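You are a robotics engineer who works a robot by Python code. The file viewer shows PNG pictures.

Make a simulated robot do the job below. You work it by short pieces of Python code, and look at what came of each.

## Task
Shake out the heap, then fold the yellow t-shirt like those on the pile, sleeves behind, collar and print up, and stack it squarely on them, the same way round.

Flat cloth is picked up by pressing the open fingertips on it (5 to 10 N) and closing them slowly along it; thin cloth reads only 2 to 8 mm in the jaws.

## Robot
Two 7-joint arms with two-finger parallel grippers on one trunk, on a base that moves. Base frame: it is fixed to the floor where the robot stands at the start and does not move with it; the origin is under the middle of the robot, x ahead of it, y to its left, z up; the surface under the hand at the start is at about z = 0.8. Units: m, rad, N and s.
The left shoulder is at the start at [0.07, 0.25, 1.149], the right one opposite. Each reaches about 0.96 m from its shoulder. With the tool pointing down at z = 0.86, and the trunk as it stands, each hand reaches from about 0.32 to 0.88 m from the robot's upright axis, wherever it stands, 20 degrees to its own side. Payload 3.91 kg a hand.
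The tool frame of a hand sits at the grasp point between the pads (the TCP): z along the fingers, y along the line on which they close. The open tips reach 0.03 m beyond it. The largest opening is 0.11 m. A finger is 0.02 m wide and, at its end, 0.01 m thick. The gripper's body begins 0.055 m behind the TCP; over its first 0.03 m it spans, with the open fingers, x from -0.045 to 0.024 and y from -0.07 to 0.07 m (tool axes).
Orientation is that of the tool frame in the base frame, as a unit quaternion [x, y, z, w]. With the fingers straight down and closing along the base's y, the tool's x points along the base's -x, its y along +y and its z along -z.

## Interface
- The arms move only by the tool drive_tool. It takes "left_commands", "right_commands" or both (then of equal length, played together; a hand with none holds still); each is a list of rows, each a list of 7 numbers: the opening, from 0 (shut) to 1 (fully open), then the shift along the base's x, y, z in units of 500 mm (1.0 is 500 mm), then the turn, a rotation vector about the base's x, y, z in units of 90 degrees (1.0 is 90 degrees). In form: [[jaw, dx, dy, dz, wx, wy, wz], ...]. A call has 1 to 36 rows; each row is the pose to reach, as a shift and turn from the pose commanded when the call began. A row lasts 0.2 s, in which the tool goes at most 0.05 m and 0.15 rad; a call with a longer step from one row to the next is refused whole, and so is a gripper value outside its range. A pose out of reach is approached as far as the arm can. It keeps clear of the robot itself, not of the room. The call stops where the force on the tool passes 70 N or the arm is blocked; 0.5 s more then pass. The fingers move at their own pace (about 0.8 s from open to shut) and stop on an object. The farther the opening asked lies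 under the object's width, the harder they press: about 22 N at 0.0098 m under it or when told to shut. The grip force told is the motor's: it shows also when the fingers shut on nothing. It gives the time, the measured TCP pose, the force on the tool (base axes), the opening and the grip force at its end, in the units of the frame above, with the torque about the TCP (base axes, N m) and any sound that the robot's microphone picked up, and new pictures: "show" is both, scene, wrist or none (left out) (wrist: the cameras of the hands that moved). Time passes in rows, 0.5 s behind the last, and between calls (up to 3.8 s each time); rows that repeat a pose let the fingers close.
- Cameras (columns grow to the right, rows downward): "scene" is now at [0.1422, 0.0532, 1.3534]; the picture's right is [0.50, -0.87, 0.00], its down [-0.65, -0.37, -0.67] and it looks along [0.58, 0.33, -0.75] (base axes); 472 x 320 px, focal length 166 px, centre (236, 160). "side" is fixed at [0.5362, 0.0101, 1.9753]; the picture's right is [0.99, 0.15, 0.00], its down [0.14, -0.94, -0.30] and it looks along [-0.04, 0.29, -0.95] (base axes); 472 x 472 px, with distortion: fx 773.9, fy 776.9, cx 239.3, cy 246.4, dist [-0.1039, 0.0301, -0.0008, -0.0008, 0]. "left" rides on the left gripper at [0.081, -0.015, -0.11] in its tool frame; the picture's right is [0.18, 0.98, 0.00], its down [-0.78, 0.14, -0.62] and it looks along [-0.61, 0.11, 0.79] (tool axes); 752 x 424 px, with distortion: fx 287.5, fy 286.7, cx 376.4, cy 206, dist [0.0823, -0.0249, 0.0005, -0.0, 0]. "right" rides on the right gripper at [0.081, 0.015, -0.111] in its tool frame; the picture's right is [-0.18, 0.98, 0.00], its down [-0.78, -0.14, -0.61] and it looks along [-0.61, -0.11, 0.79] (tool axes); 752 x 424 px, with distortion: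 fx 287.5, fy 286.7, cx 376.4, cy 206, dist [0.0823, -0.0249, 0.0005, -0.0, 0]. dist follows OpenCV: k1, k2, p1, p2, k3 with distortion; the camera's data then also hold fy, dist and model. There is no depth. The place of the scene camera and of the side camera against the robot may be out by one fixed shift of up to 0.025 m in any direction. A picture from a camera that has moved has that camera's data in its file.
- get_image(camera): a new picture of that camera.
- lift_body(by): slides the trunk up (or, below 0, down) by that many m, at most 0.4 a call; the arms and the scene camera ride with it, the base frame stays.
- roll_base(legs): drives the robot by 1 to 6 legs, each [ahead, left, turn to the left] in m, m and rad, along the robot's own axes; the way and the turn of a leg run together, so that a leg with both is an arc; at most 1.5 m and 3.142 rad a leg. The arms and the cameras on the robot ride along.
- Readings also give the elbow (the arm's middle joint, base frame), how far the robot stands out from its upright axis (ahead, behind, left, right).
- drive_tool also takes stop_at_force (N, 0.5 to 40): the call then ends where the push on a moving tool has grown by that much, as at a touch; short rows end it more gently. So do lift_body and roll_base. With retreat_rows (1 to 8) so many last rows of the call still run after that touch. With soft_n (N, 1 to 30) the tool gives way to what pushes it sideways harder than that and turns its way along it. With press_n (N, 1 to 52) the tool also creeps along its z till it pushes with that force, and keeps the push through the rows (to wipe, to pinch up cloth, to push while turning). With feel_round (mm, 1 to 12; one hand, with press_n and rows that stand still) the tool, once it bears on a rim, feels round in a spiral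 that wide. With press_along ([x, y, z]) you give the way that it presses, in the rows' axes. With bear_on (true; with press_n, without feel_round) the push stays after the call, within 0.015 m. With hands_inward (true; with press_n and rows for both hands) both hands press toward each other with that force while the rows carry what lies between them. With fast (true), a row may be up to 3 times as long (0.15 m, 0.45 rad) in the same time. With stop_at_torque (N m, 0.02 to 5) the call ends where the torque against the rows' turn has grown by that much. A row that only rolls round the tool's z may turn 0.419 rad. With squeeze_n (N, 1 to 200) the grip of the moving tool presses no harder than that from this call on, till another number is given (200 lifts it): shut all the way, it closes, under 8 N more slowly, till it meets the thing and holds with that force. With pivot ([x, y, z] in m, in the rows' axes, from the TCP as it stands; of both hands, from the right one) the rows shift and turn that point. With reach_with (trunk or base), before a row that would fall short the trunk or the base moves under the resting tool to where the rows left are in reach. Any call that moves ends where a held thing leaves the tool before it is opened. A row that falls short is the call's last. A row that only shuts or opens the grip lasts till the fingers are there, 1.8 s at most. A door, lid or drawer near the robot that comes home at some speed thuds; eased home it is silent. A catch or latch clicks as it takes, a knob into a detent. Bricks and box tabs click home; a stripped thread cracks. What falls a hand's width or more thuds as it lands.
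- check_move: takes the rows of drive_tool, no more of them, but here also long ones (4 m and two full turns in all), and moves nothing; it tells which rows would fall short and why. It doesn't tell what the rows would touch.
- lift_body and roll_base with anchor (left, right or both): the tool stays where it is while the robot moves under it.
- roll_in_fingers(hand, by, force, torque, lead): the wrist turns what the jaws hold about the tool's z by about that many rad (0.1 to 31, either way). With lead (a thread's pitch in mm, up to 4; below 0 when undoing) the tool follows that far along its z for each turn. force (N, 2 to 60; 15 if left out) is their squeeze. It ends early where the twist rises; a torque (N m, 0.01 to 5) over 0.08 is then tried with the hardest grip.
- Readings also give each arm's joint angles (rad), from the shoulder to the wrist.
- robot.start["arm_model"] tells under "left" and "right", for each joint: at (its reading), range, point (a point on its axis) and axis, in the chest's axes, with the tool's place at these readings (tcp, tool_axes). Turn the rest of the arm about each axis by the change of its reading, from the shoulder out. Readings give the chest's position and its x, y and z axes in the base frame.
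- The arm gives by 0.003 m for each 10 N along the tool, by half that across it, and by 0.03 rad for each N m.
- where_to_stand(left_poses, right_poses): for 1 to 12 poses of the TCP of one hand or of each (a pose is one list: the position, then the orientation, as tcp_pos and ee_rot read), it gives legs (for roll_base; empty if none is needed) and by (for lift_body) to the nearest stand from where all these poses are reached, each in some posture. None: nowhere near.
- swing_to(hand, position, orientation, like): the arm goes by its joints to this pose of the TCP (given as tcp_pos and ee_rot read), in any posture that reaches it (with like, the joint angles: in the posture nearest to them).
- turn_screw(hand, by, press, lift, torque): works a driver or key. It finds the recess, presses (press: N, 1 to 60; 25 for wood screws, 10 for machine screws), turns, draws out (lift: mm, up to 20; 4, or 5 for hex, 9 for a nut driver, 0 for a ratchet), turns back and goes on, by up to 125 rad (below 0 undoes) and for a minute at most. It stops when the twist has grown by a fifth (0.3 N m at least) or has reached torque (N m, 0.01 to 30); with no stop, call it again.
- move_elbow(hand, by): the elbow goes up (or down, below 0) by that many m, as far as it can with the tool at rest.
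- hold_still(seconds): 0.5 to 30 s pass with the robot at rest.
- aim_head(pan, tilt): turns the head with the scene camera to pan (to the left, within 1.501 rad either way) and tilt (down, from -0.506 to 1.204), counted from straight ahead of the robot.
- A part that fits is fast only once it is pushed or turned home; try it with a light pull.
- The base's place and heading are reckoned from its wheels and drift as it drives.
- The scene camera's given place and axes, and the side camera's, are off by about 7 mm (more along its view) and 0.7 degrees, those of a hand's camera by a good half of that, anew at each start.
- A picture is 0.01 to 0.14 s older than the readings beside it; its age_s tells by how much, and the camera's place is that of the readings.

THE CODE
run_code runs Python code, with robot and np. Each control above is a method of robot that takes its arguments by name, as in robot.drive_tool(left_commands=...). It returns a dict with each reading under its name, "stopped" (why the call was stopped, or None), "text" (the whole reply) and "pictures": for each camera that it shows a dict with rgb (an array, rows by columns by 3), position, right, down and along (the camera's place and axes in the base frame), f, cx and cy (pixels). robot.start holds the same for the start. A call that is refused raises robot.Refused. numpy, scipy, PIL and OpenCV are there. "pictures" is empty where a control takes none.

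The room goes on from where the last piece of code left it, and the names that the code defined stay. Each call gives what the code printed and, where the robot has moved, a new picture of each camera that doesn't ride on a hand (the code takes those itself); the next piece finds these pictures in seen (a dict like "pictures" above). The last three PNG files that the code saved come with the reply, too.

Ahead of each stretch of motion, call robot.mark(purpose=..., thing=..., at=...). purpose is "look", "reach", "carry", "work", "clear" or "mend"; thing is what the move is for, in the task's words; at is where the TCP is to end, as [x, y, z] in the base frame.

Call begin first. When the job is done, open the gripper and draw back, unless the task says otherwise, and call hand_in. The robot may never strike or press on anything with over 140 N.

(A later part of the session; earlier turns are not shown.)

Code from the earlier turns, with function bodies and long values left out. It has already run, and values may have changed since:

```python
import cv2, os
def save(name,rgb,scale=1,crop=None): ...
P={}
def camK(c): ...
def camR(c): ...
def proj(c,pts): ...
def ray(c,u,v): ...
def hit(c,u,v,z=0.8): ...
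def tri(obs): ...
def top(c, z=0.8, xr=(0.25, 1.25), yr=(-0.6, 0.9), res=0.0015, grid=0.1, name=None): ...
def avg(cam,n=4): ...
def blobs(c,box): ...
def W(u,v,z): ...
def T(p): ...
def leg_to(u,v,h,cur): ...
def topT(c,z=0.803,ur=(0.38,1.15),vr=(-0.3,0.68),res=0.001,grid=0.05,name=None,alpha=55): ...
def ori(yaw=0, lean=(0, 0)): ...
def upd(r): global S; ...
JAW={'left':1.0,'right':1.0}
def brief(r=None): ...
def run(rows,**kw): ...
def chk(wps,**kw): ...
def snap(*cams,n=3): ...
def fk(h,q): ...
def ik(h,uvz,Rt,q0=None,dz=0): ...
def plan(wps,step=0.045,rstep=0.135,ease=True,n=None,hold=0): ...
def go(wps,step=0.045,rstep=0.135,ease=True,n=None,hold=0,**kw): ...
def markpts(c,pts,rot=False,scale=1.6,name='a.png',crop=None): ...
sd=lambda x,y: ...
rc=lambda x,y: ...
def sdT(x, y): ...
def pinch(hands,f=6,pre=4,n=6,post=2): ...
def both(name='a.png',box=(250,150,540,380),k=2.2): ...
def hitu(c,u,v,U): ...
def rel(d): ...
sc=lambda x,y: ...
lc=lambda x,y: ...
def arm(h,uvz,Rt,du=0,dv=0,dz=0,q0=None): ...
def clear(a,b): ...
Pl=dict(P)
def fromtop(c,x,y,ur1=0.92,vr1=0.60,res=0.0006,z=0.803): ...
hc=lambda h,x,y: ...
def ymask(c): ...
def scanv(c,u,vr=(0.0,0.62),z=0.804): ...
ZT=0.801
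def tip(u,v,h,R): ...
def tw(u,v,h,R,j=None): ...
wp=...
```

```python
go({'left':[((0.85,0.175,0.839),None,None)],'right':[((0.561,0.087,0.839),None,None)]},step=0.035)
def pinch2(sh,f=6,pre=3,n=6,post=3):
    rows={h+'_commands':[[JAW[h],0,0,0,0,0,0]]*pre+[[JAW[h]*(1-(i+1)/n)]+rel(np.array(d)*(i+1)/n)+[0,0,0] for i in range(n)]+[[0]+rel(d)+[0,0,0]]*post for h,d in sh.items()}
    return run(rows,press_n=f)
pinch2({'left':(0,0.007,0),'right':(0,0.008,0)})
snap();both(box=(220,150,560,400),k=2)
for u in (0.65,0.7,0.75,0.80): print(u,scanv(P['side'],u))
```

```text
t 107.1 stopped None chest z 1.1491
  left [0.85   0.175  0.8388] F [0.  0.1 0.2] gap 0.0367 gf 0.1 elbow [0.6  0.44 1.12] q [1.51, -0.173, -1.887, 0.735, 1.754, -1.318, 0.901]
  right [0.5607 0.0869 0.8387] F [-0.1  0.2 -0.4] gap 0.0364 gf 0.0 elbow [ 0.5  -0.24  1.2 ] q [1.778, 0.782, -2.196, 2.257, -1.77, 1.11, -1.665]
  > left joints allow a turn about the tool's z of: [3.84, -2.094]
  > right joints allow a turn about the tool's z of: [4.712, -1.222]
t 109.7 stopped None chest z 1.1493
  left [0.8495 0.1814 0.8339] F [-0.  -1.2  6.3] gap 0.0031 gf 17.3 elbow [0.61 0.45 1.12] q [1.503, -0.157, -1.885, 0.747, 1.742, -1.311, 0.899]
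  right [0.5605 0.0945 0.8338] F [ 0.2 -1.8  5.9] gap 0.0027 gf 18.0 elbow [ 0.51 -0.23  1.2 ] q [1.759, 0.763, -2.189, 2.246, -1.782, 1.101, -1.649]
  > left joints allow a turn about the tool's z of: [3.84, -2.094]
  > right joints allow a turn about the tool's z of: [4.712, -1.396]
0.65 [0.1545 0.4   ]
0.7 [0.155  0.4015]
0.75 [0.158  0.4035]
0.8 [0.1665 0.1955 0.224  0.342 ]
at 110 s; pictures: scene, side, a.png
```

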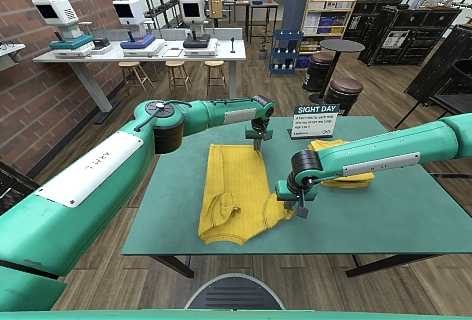

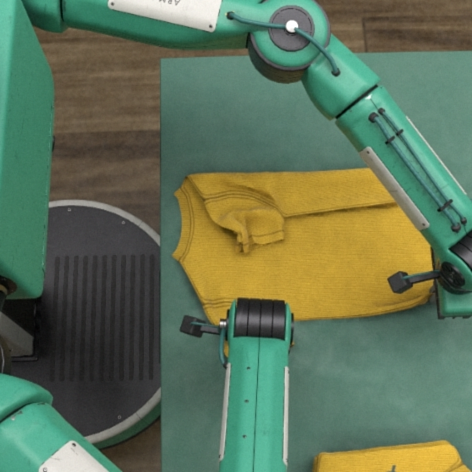

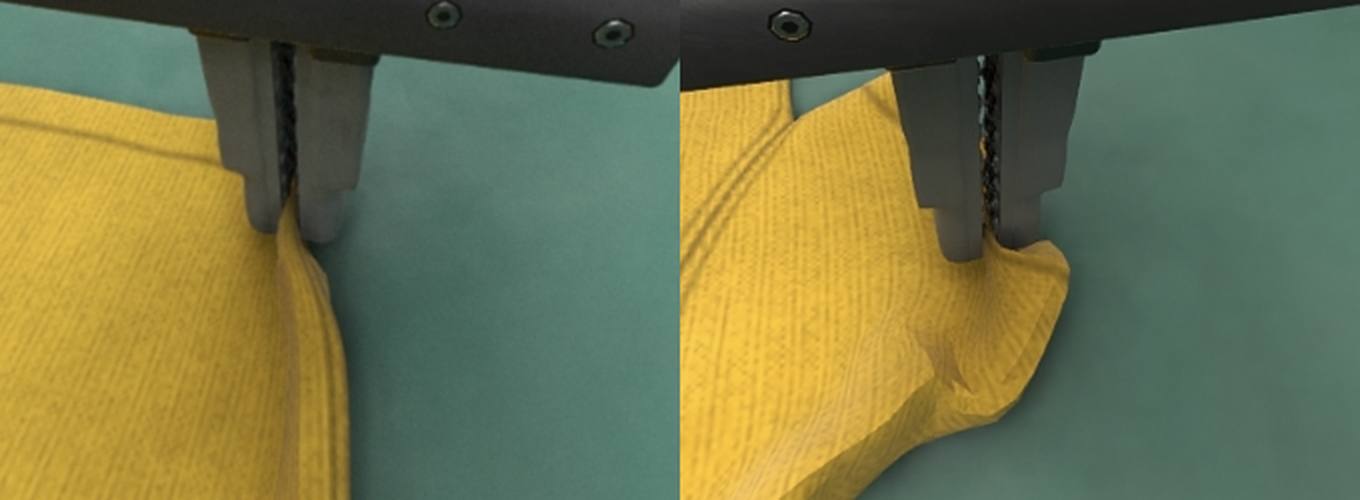

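```python
print([scanv(P['side'],u) for u in (0.445,0.47,0.5)])
wp={'left':[tw(0.85,0.195,0.028,ori(0,(0,5))),tw(0.85,0.229,0.048,ori(0,(0,-8))),tw(0.85,0.259,0.036,ori(0,(0,-24))),tw(0.85,0.276,0.018,ori(0,(0,-35)))],
'right':[tw(0.56,0.135,0.07,ori(0,(0,5))),tw(0.56,0.222,0.108,ori(0,(0,-8))),tw(0.56,0.305,0.082,ori(0,(0,-24))),tw(0.56,0.343,0.038,ori(0,(0,-35)))]}
chk(wp,step=0.03,rstep=0.1)
robot.mark(purpose='work',thing='fold the right side and sleeve of the yellow t-shirt behind',at=W(*wp['left'][-1][0]).tolist())
go(wp,step=0.03,rstep=0.1)
snap()
topT(P['side'],z=0.807,ur=(0.40,0.92),vr=(0.02,0.60),res=0.0006,name='a.png')
save('b.png',P['scene']['rgb'],6,(140,120,330,260))
both('c.png',(130,130,640,424),1.35)
```

```text
[array([0.2545, 0.286 , 0.3575, 0.376 ]), array([0.206, 0.402]), array([0.1515, 0.4035])]
13 rows: every row is in reach
t 113.5 stopped None chest z 1.1492
  left [0.8509 0.2949 0.8414] F [-0.2 -0.2  0. ] gap 0.003 gf 17.9 elbow [0.59 0.66 1.07] q [1.36, 0.37, -1.606, 1.183, 1.909, -0.972, 0.641]
  right [0.5602 0.3611 0.8612] F [-0.2 -0.4  0. ] gap 0.0026 gf 18.9 elbow [0.59 0.15 1.21] q [1.761, -0.267, -2.086, 1.585, -1.269, 1.618, -1.426]
  > left joints allow a turn about the tool's z of: [3.665, -2.793]
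  > right joints allow a turn about the tool's z of: [1.92, -1.571]
at 114 s; pictures: scene, side, a.png, b.png, c.png
```

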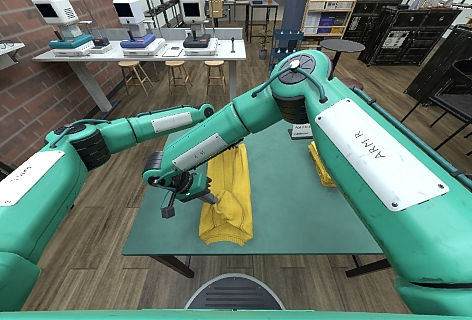

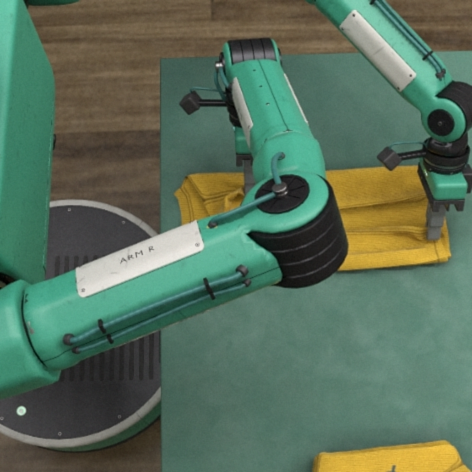

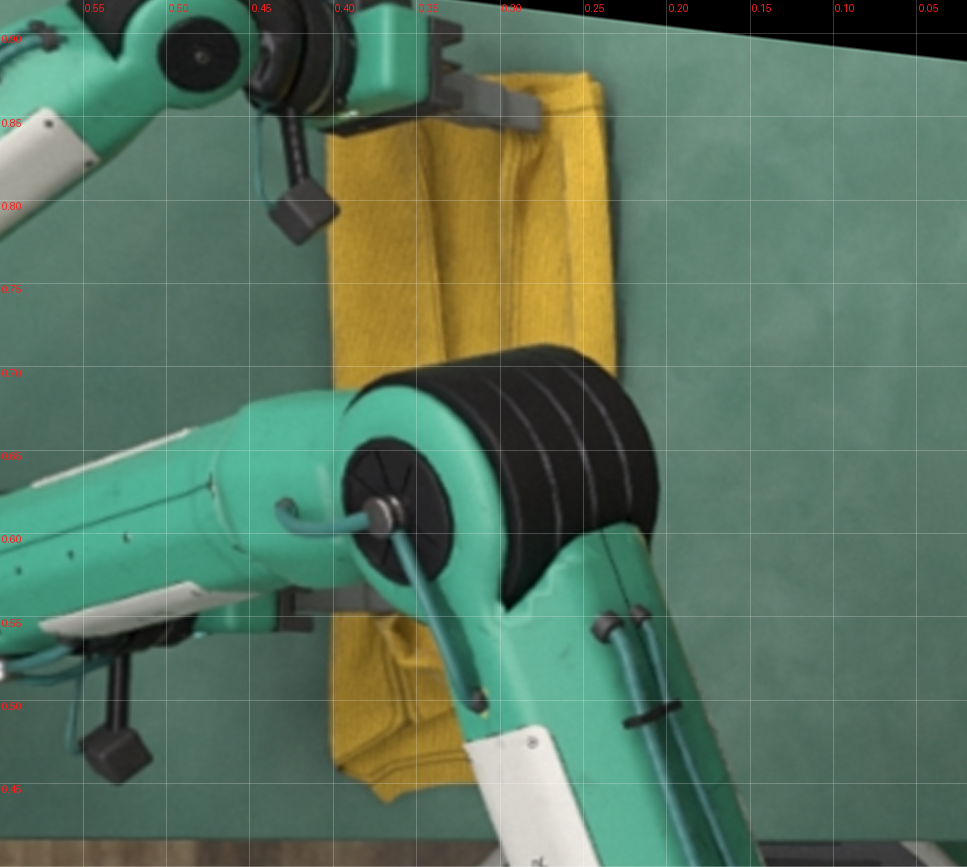

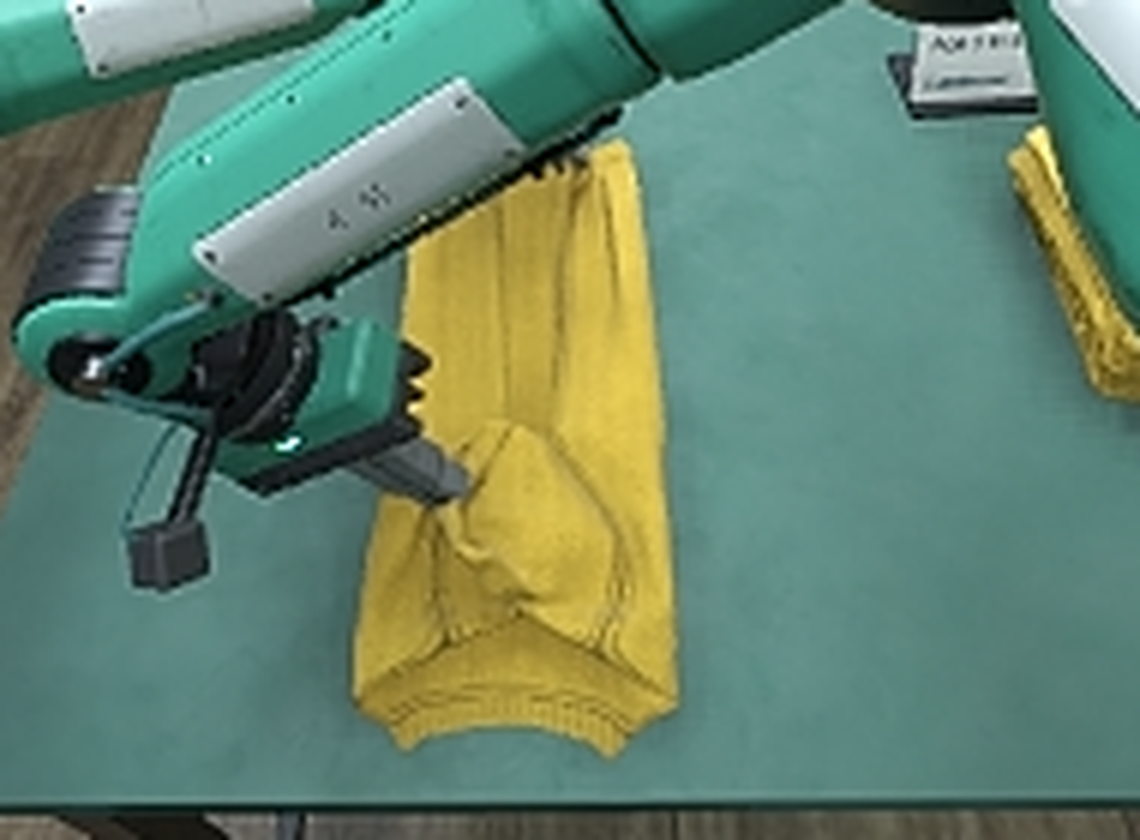

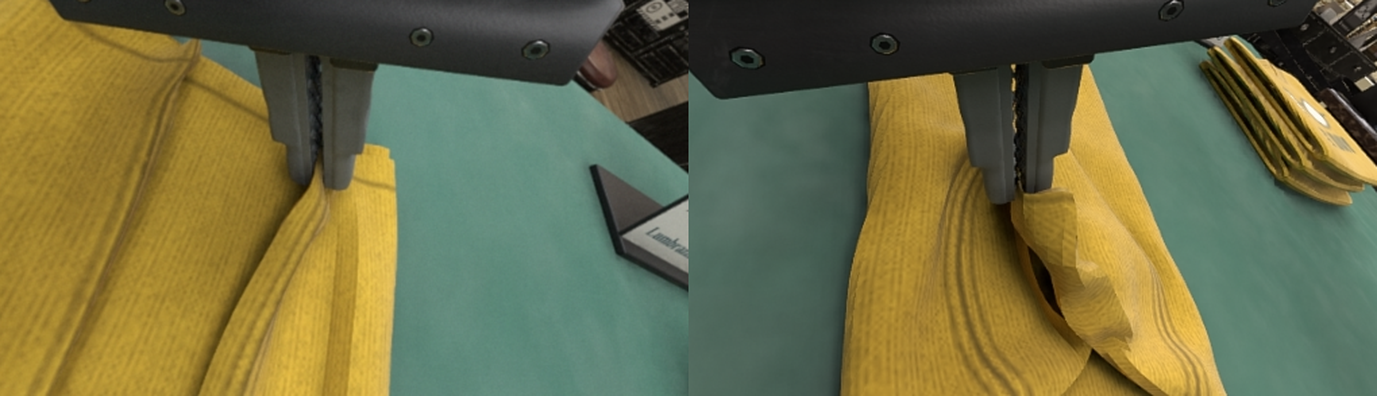

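```python
robot.mark(purpose='clear',thing='right side of the yellow t-shirt',at=W(0.85,0.36,0.92).tolist())
Rl=ori(0,(0,-35))
go({'left':[tw(0.85,0.275,0.018,Rl,0.0),tw(0.85,0.275,0.020,Rl,0.2)],'right':[tw(0.56,0.347,0.034,Rl,0.0),tw(0.56,0.347,0.036,Rl,0.2)]},n=4,ease=False)
wp={'left':[tw(0.85,0.305,0.026,Rl,0.2),tw(0.85,0.35,0.06,ori(0,(0,-28)),0.25),tw(0.85,0.42,0.12,ori(-30,(0,-15)),0.35)],
'right':[tw(0.56,0.375,0.042,Rl,0.2),tw(0.56,0.37,0.09,ori(0,(0,-22)),0.25),tw(0.60,0.20,0.15,ori(-20,(0,0)),0.35)]}
chk(wp);go(wp)
snap()
topT(P['side'],z=0.807,ur=(0.40,0.92),vr=(0.1,0.52),res=0.0006,name='a.png')
save('b.png',P['scene']['rgb'],7,(170,120,300,260))
both('c.png',(0,130,752,424),1.0)
```

```text
t 114.9 stopped None chest z 1.1492
  left [0.8498 0.2924 0.8452] F [0.1 0.3 0.1] gap 0.0222 gf 0.0 elbow [0.59 0.66 1.07] q [1.363, 0.37, -1.604, 1.19, 1.908, -0.974, 0.651]
  right [0.5599 0.3649 0.8622] F [ 0.1 -0.2  0. ] gap 0.0223 gf 0.1 elbow [0.59 0.16 1.21] q [1.759, -0.276, -2.082, 1.574, -1.265, 1.623, -1.428]
  > left joints allow a turn about the tool's z of: [3.665, -2.793]
  > right joints allow a turn about the tool's z of: [1.92, -1.571]
9 rows: every row is in reach
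t 117.4 stopped None chest z 1.1481
  left [0.85   0.4277 0.9503] F [-0.1  0.1  0.1] gap 0.038 gf 0.0 elbow [0.57 0.72 1.16] q [1.602, 0.543, -1.655, 1.318, 1.808, -1.328, 0.225]
  right [0.6    0.1994 0.9811] F [ 0.3 -0.1 -0.2] gap 0.0383 gf 0.0 elbow [ 0.54 -0.16  1.27] q [1.946, 0.534, -1.911, 2.107, -1.361, 1.286, -1.311]
  > left joints allow a turn about the tool's z of: [3.142, -2.793]
  > right joints allow a turn about the tool's z of: [4.712, -1.571]
at 117 s; pictures: scene, side, a.png, b.png, c.png
```

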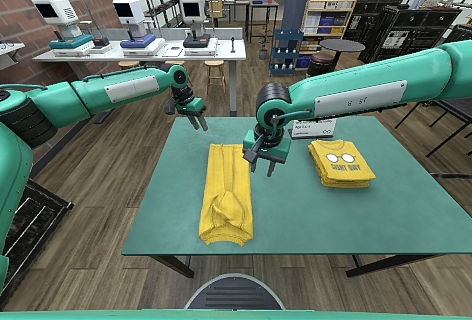

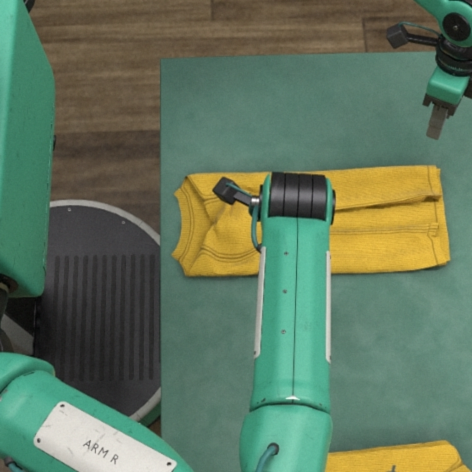

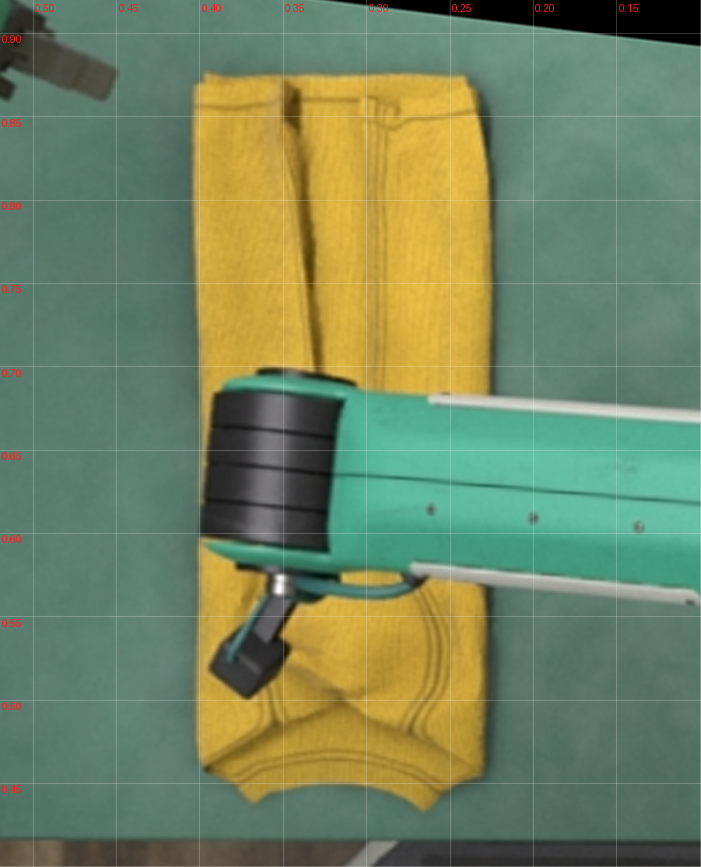

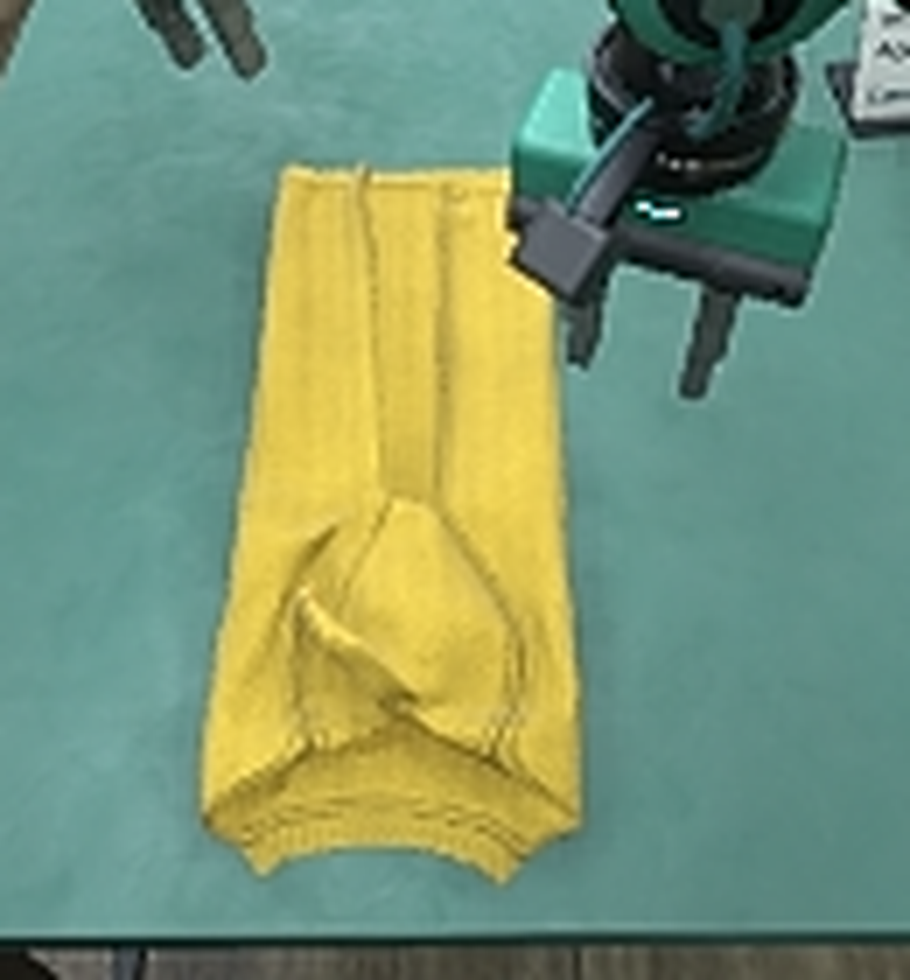

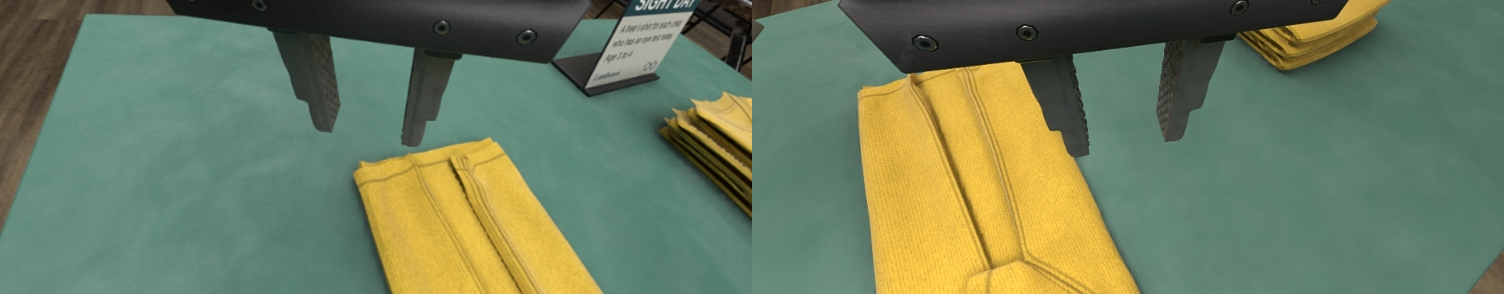

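```python
SP=14
def LR(u,h,a,j=None,vl=0.376,vr=0.255,ur=None): return tw(u,vl,h,ori(-90,(a,-SP)),j),tw(u if ur is None else ur,vr,h,ori(-90,(a,SP)),j)
def two(*steps): return {'left':[s[0] for s in steps],'right':[s[1] for s in steps]}
def chkl(wp):
    rows=plan(wp,n=34,ease=False);print(robot.check_move(**rows)['text'])
chkl(two(LR(0.865,0.07,-8,0.36),LR(0.865,0.008,-8)))
for a in (15,25,35):
    print(a);chkl(two(LR(0.865,0.07,-8,0.36),LR(0.865,0.008,-8),LR(0.68,0.14,5),LR(0.475,0.03,a)))
for du in (0,-0.04):
  for st in (LR(0.865,0.008,-8),LR(0.475,0.03,30)):
    a=arm('left',st[0][0],st[0][1],du);b=arm('right',st[1][0],st[1][1],du);print(du,a[:2],b[:2],clear(a[2],b[2]),a[2][5].round(2),b[2][5].round(2))
```

```text
every row is in reach
15
left hand would fall short: row 33, 34 (row 33: joint 4 at its end (1 is at the shoulder); short by 0.025 m and 0.017 rad; the last pose is in reach with the trunk moved by 0.05 m; with reach_with the robot looks for a place from which the rows are in reach)
25
left hand would fall short: row 32, 33, 34 (row 32: joint 4 at its end (1 is at the shoulder); short by 0.03 m and 0.035 rad; the last pose is in reach with the trunk moved by 0.1 m; with reach_with the robot looks for a place from which the rows are in reach)
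right hand would fall short: row 34 (row 34: joint 4 at its end (1 is at the shoulder); short by 0.028 m and 0.035 rad; the last pose is in reach with the trunk moved by 0.05 m; with reach_with the robot looks for a place from which the rows are in reach)
35
left hand would fall short: row 31, 32, 33, 34 (row 31: joint 4 at its end (1 is at the shoulder); short by 0.026 m and 0.052 rad; the last pose is in reach with the trunk moved by 0.1 m; with reach_with the robot looks for a place from which the rows are in reach)
right hand would fall short: row 32, 33, 34 (row 32: joint 4 at its end (1 is at the shoulder); short by 0.008 m and 0.017 rad; the last pose is in reach with the trunk moved by 0.05 m; with reach_with the robot looks for a place from which the rows are in reach)
0 ([1.41, 0.32, -1.63, 0.98, 1.8, -1.36, -0.96], 0.0) ([1.51, 0.16, -1.87, 0.88, -1.13, 1.25, -0.95], 0.0) 0.131 [0.89 0.43 1.02] [0.9  0.2  1.02]
0 ([0.73, 0.6, -1.38, 2.49, 0.42, -1.77, 0.03], 0.534) ([1.0, 0.41, -1.68, 2.49, -2.72, 1.8, 0.35], 0.169) 0.105 [0.41 0.39 1.  ] [0.38 0.22 1.01]
-0.04 ([1.41, 0.2, -1.62, 0.7, 1.82, -1.41, -1.11], 0.0) ([1.46, 0.03, -1.82, 0.55, -1.13, 1.36, -1.11], 0.0) 0.141 [0.89 0.43 1.02] [0.9  0.2  1.02]
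-0.04 ([1.12, 0.71, -1.69, 2.49, 0.53, -1.5, 0.25], 0.275) ([1.15, 0.49, -1.74, 2.48, -2.66, 1.63, 0.39], 0.0) 0.13 [0.39 0.41 1.01] [0.37 0.2  1.01]
at 117 s; pictures: scene, side
```

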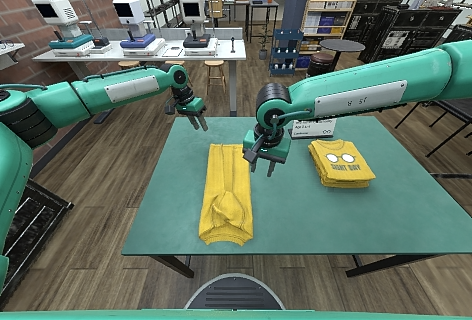

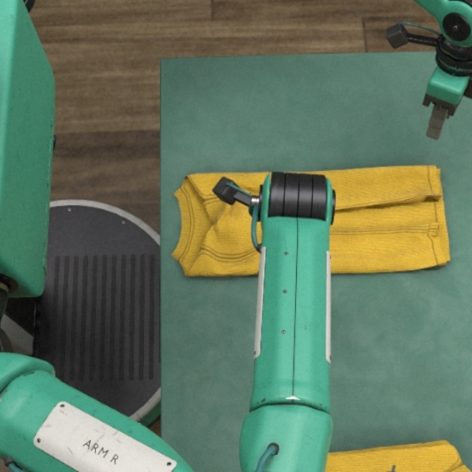

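```python
wp=two(LR(0.862,0.06,-8,0.38))
wp={'left':[tw(0.855,0.41,0.11,ori(-60,(-4,-SP)),0.38)]+wp['left'],'right':[tw(0.76,0.20,0.13,ori(-60,(-4,SP)),0.38)]+wp['right']}
chk(wp)
robot.mark(purpose='reach',thing='hem of the yellow t-shirt',at=W(0.865,0.383,0.837).tolist())
go(wp)
snap()
topT(P['left'],z=0.809,ur=(0.76,0.94),vr=(0.2,0.44),res=0.0003,grid=0.02,name='a.png')
topT(P['right'],z=0.809,ur=(0.76,0.94),vr=(0.2,0.44),res=0.0003,grid=0.02,name='b.png')
save('c.png',P['scene']['rgb'],6,(150,60,330,260))
```

```text
11 rows: every row is in reach
t 120.1 stopped None chest z 1.1483
  left [0.866  0.3822 0.89  ] F [-0.3  0.2  0.2] gap 0.041 gf 0.0 elbow [0.6  0.65 1.12] q [1.491, 0.361, -1.623, 1.072, 1.815, -1.407, -0.895]
  right [0.8662 0.2479 0.8891] F [ 0.4 -0.2 -0.1] gap 0.0413 gf 0.0 elbow [ 0.61 -0.03  1.16] q [1.625, 0.194, -1.923, 0.979, -1.044, 1.265, -0.909]
  > left joints allow a turn about the tool's z of: [2.094, -4.014]
  > right joints allow a turn about the tool's z of: [4.189, -2.094]
at 120 s; pictures: scene, side, a.png, b.png, c.png
```

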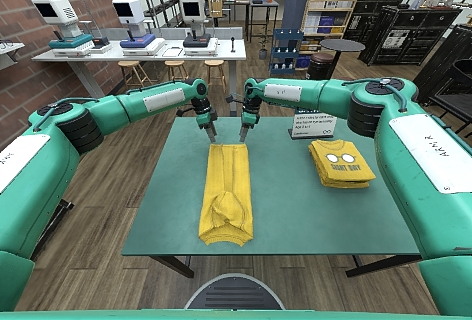

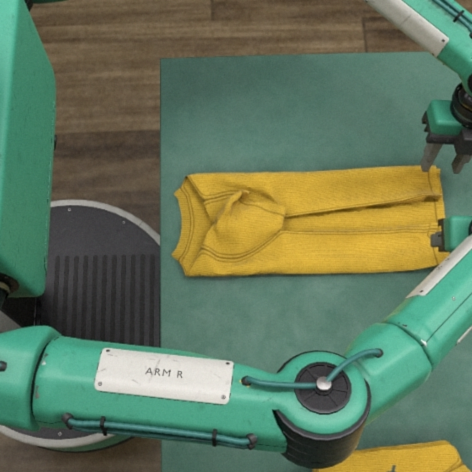

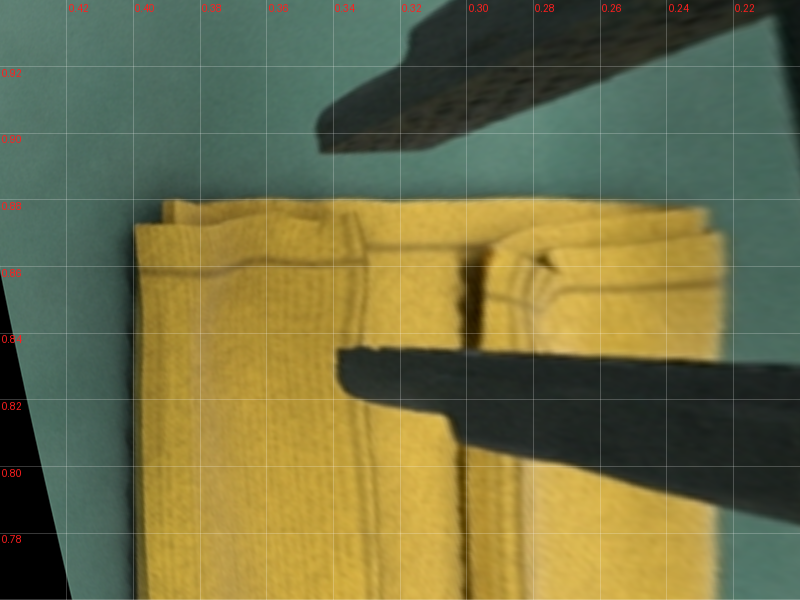

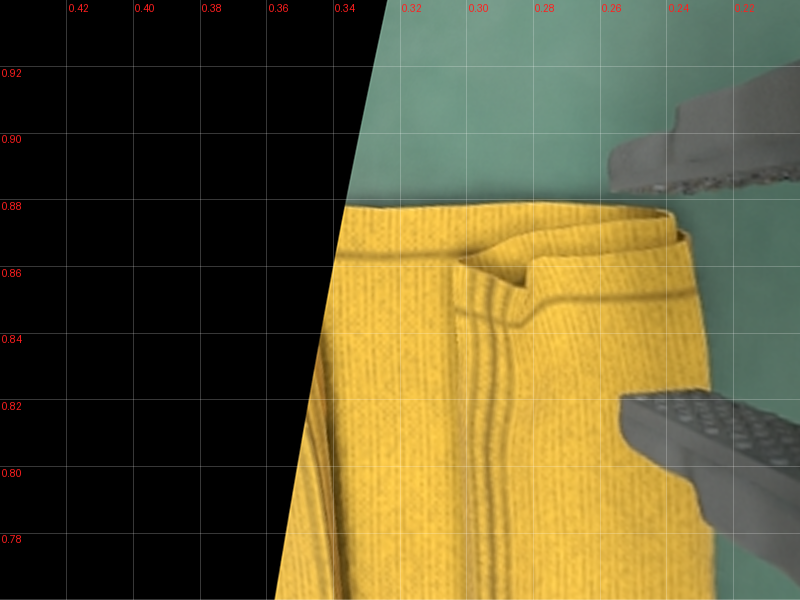

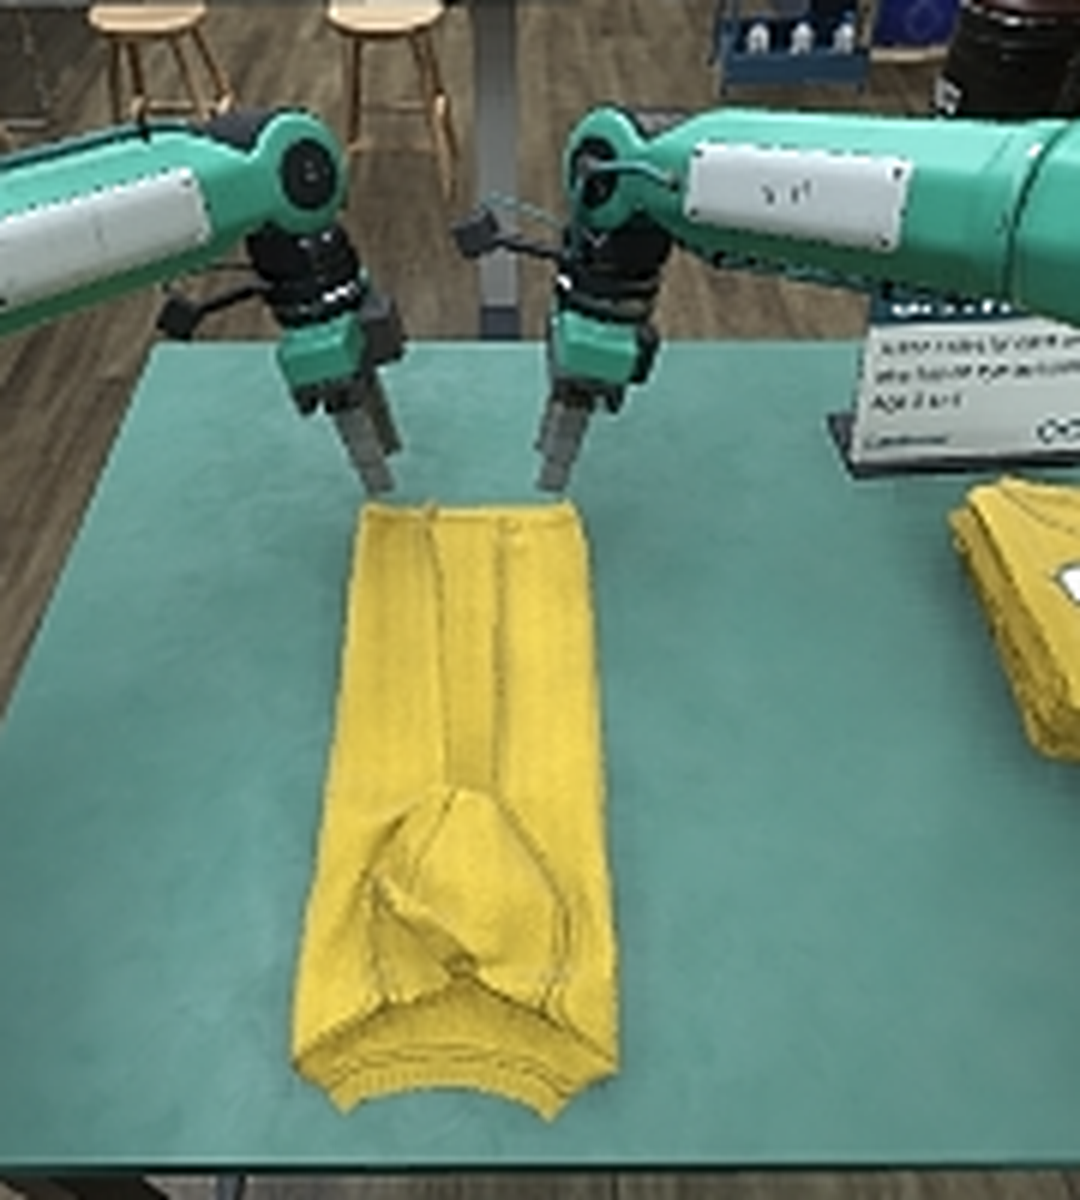

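```python
go(two(LR(0.865,0.013,-8,vl=0.375,vr=0.256)),step=0.03)
pinch2({'left':(-0.009,0,0),'right':(-0.009,0,0)},f=6)
snap();both(box=(200,150,580,400),k=1.8)
topT(P['side'],z=0.807,ur=(0.40,0.92),vr=(0.1,0.52),res=0.0006,name='b.png')
```

```text
t 121.2 stopped None chest z 1.1483
  left [0.8689 0.3824 0.8423] F [0.  0.2 0.2] gap 0.041 gf 0.1 elbow [0.6  0.64 1.09] q [1.419, 0.332, -1.621, 1.005, 1.784, -1.37, -0.939]
  right [0.8691 0.2486 0.8431] F [ 0.1 -0.3 -0.1] gap 0.0413 gf 0.1 elbow [ 0.61 -0.02  1.13] q [1.553, 0.169, -1.932, 0.922, -1.07, 1.223, -0.946]
  > left joints allow a turn about the tool's z of: [1.92, -4.014]
  > right joints allow a turn about the tool's z of: [4.189, -2.094]
t 123.7 stopped None chest z 1.1487
  left [0.8593 0.3798 0.8363] F [ 1.5 -0.3  5.7] gap 0.0084 gf 2.4 elbow [0.59 0.65 1.08] q [1.407, 0.347, -1.62, 1.049, 1.768, -1.353, -0.913]
  right [0.8593 0.2504 0.8369] F [ 1.6 -0.4  6.7] gap 0.0039 gf 14.2 elbow [ 0.61 -0.02  1.13] q [1.55, 0.183, -1.937, 0.967, -1.08, 1.199, -0.916]
  > left joints allow a turn about the tool's z of: [2.094, -4.014]
  > right joints allow a turn about the tool's z of: [4.189, -2.094]
at 124 s; pictures: scene, side, a.png, b.png
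```

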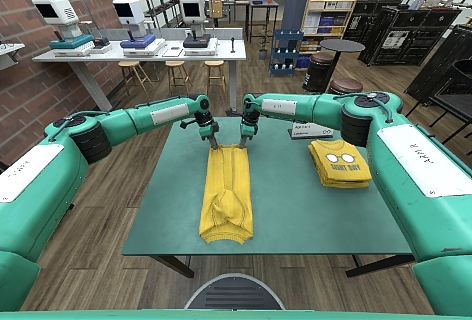

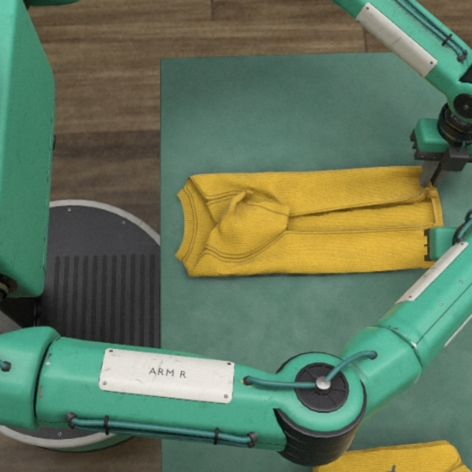

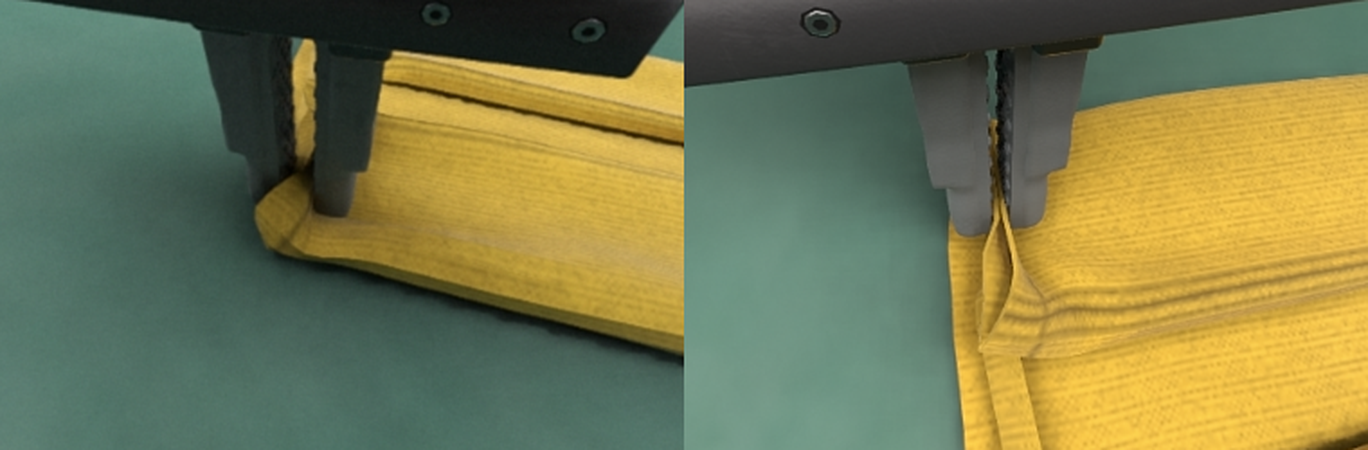

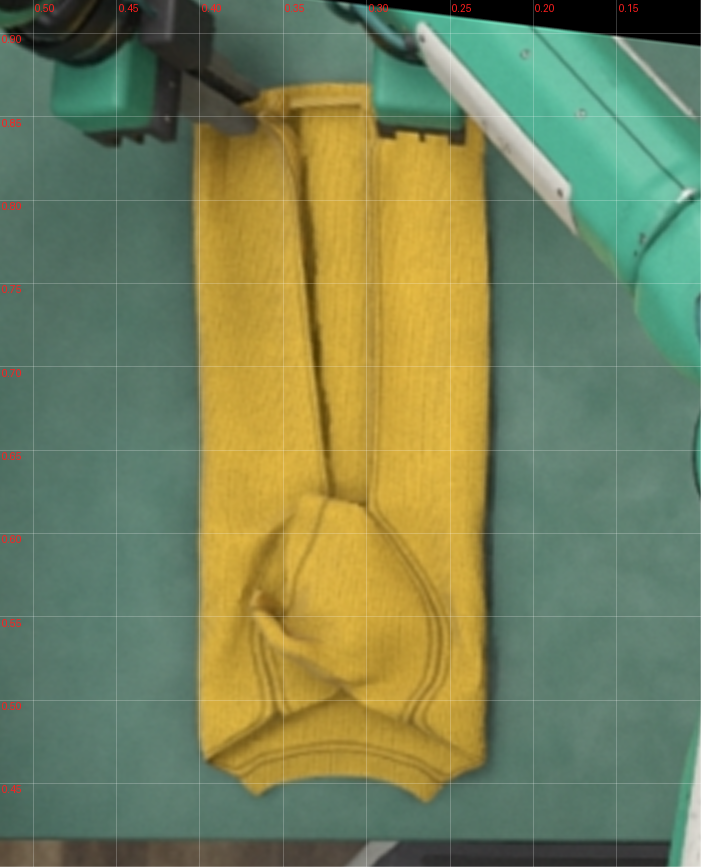

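```python
robot.mark(purpose='work',thing='fold the hem of the yellow t-shirt up to the shoulders',at=W(0.47,0.38,0.855).tolist())
go(two(LR(0.852,0.03,-8,vl=0.374,vr=0.257),LR(0.832,0.08,-6,vl=0.374,vr=0.257),LR(0.785,0.132,0,vl=0.374,vr=0.257)),step=0.03)
snap();both(box=(150,150,630,424),k=1.5)
save('b.png',P['scene']['rgb'],6,(150,60,330,260))
```

```text
t 125.6 stopped None chest z 1.151
  left [0.7845 0.3814 0.9594] F [0.2 0.2 0. ] gap 0.0048 gf 20.3 elbow [0.56 0.73 1.15] q [1.566, 0.564, -1.574, 1.564, 1.7, -1.358, -0.579]
  right [0.7846 0.2496 0.9597] F [ 0.4 -0.1  0. ] gap 0.0038 gf 14.4 elbow [ 0.58 -0.1   1.24] q [1.812, 0.374, -1.937, 1.492, -1.182, 1.117, -0.578]
  > left joints allow a turn about the tool's z of: [2.269, -3.665]
  > right joints allow a turn about the tool's z of: [4.014, -2.443]
at 126 s; pictures: scene, side, a.png, b.png
```

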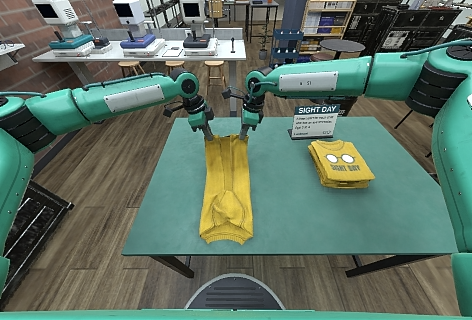

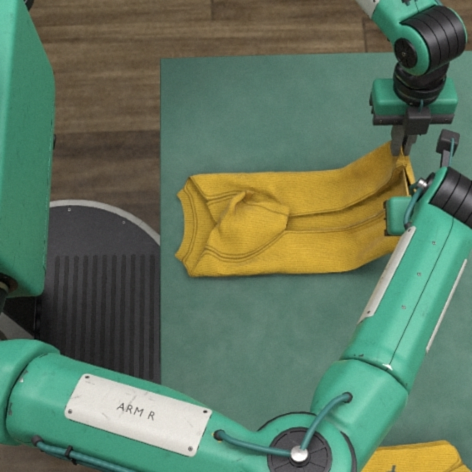

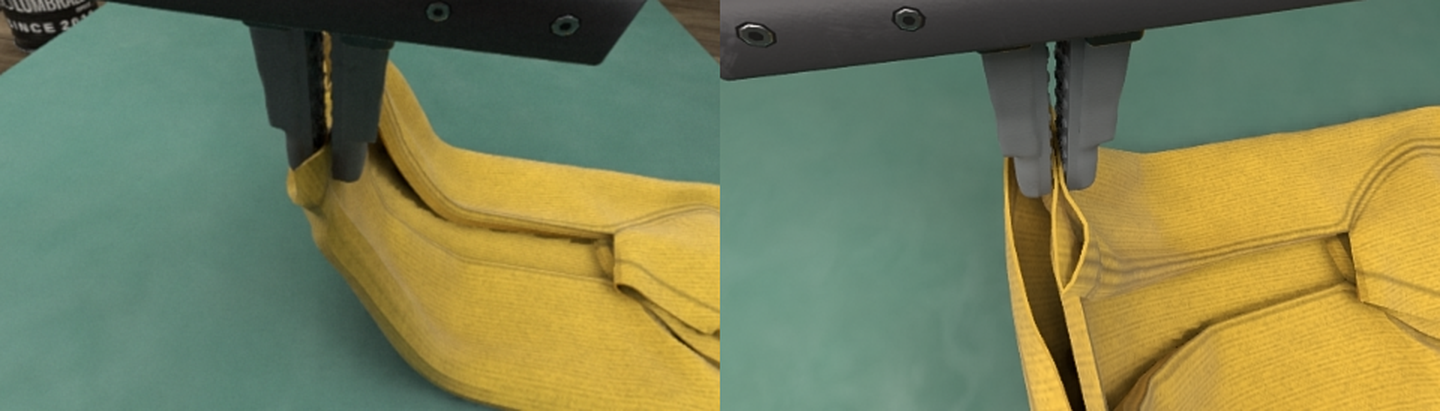

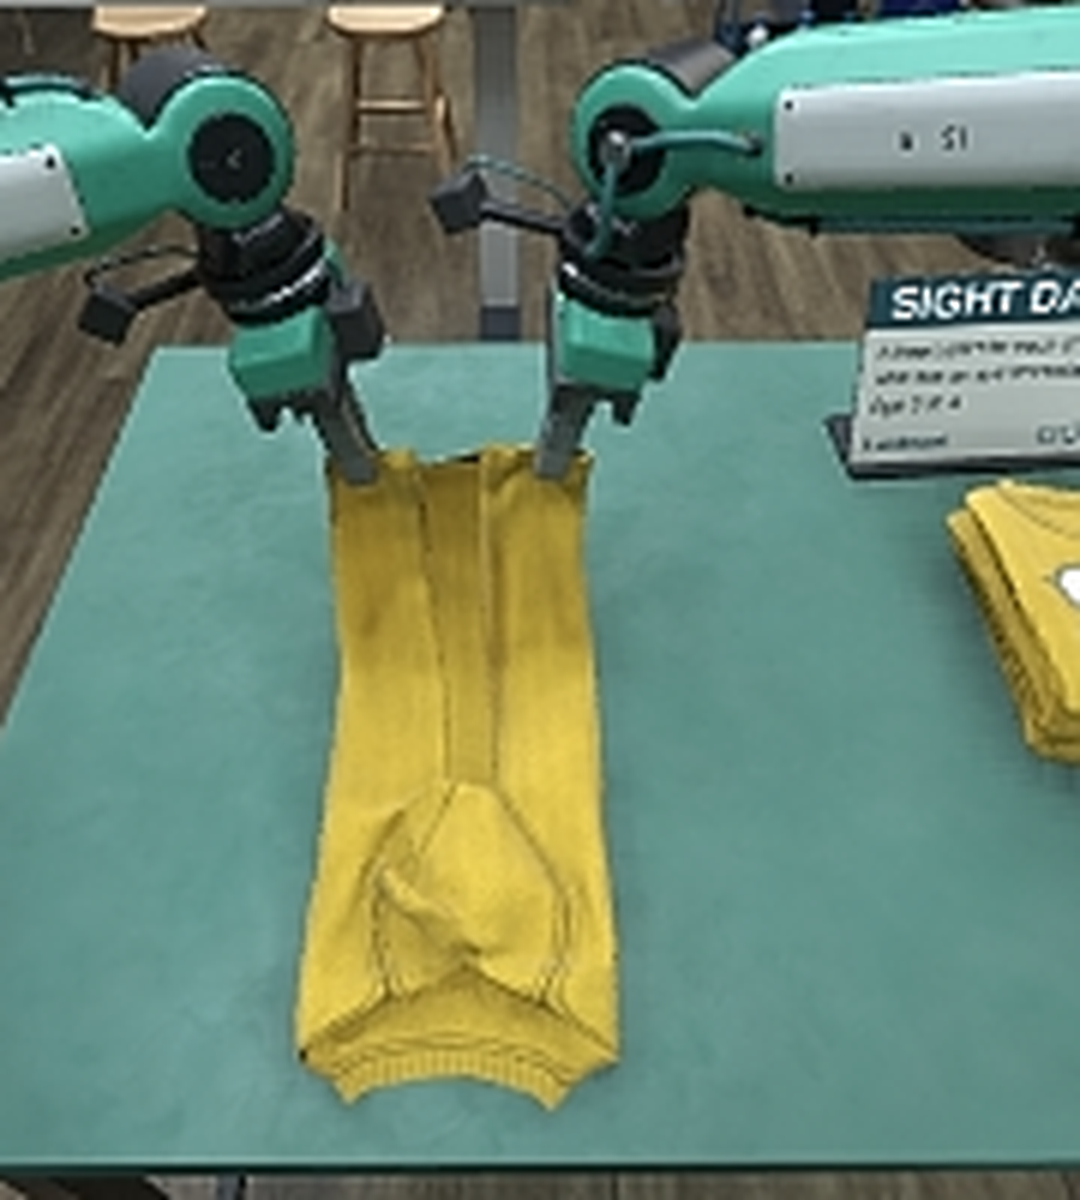

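```python
upd(robot.roll_base(legs=[[-0.14,0,0]]));brief()
wp=two(LR(0.56,0.115,18,vl=0.374,vr=0.257),LR(0.51,0.07,30,vl=0.374,vr=0.257),LR(0.492,0.038,35,vl=0.374,vr=0.257))
chk(wp,step=0.03)
snap('scene','side')
topT(P['scene'],z=0.807,ur=(0.40,0.92),vr=(0.1,0.66),res=0.0006,name='a.png')
```

```text
t 127.7 stopped None chest z 1.151
  left [0.6476 0.3808 0.9589] F [ 0.1  0.2 -0.1] gap 0.0048 gf 20.6 elbow [0.43 0.73 1.15] q [1.566, 0.564, -1.574, 1.562, 1.702, -1.358, -0.581]
  right [0.6471 0.2486 0.9593] F [-0.1  0.1  0. ] gap 0.0038 gf 14.7 elbow [ 0.44 -0.1   1.23] q [1.812, 0.374, -1.937, 1.494, -1.185, 1.114, -0.576]
9 rows: every row is in reach
at 128 s; pictures: scene, side, a.png
```

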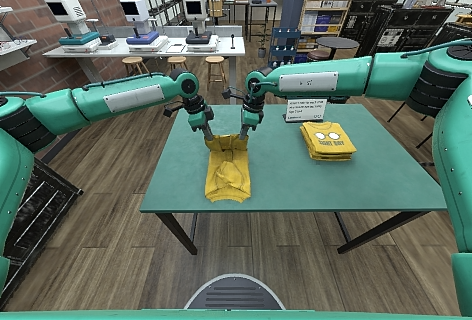

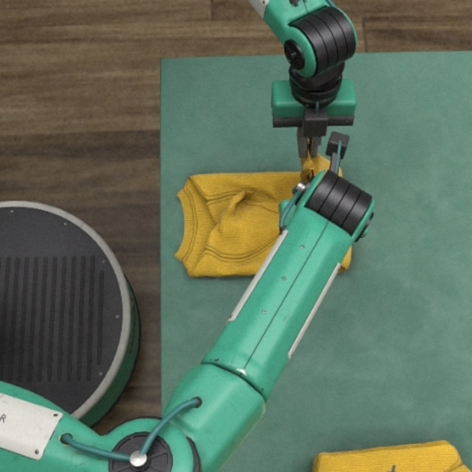

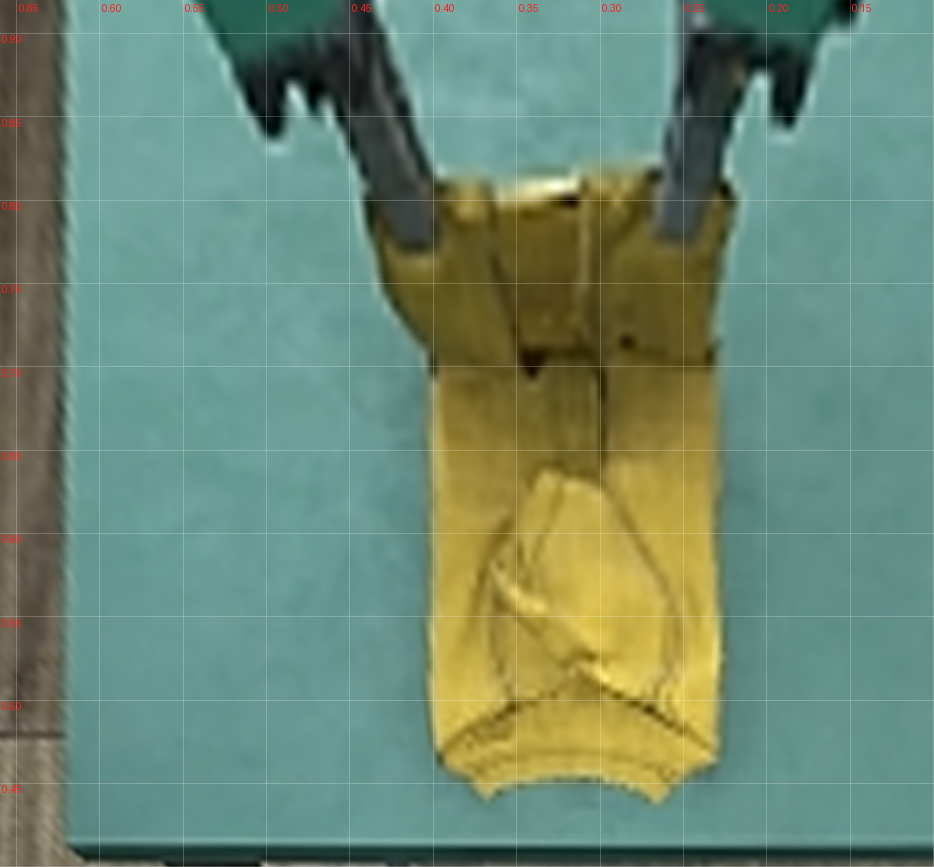

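```python
wp=two(LR(0.578,0.148,15,vl=0.374,vr=0.257),LR(0.518,0.098,28,vl=0.374,vr=0.257),LR(0.494,0.04,35,vl=0.374,vr=0.257))
go(wp,step=0.03)
snap();both(box=(100,150,680,424),k=1.25)
topT(P['side'],z=0.815,ur=(0.38,0.78),vr=(0.12,0.52),res=0.0005,name='b.png',grid=0.02)
save('c.png',P['scene']['rgb'],7,(160,110,300,240))
```

```text
t 130.1 stopped None chest z 1.1529
  left [0.4755 0.3806 0.8653] F [-0.1  0.2  0. ] gap 0.0045 gf 20.4 elbow [0.38 0.79 1.08] q [1.346, 0.744, -1.803, 2.349, 0.513, -1.276, 0.241]
  right [0.476  0.2508 0.8647] F [-0.2 -0.2 -0.4] gap 0.0037 gf 14.7 elbow [ 0.45 -0.1   1.21] q [1.742, 0.374, -2.189, 2.265, -2.562, 1.138, 0.686]
  > left joints allow a turn about the tool's z of: [4.014, -4.363]
  > right joints allow a turn about the tool's z of: [3.316, -4.189]
at 130 s; pictures: scene, side, a.png, b.png, c.png
```

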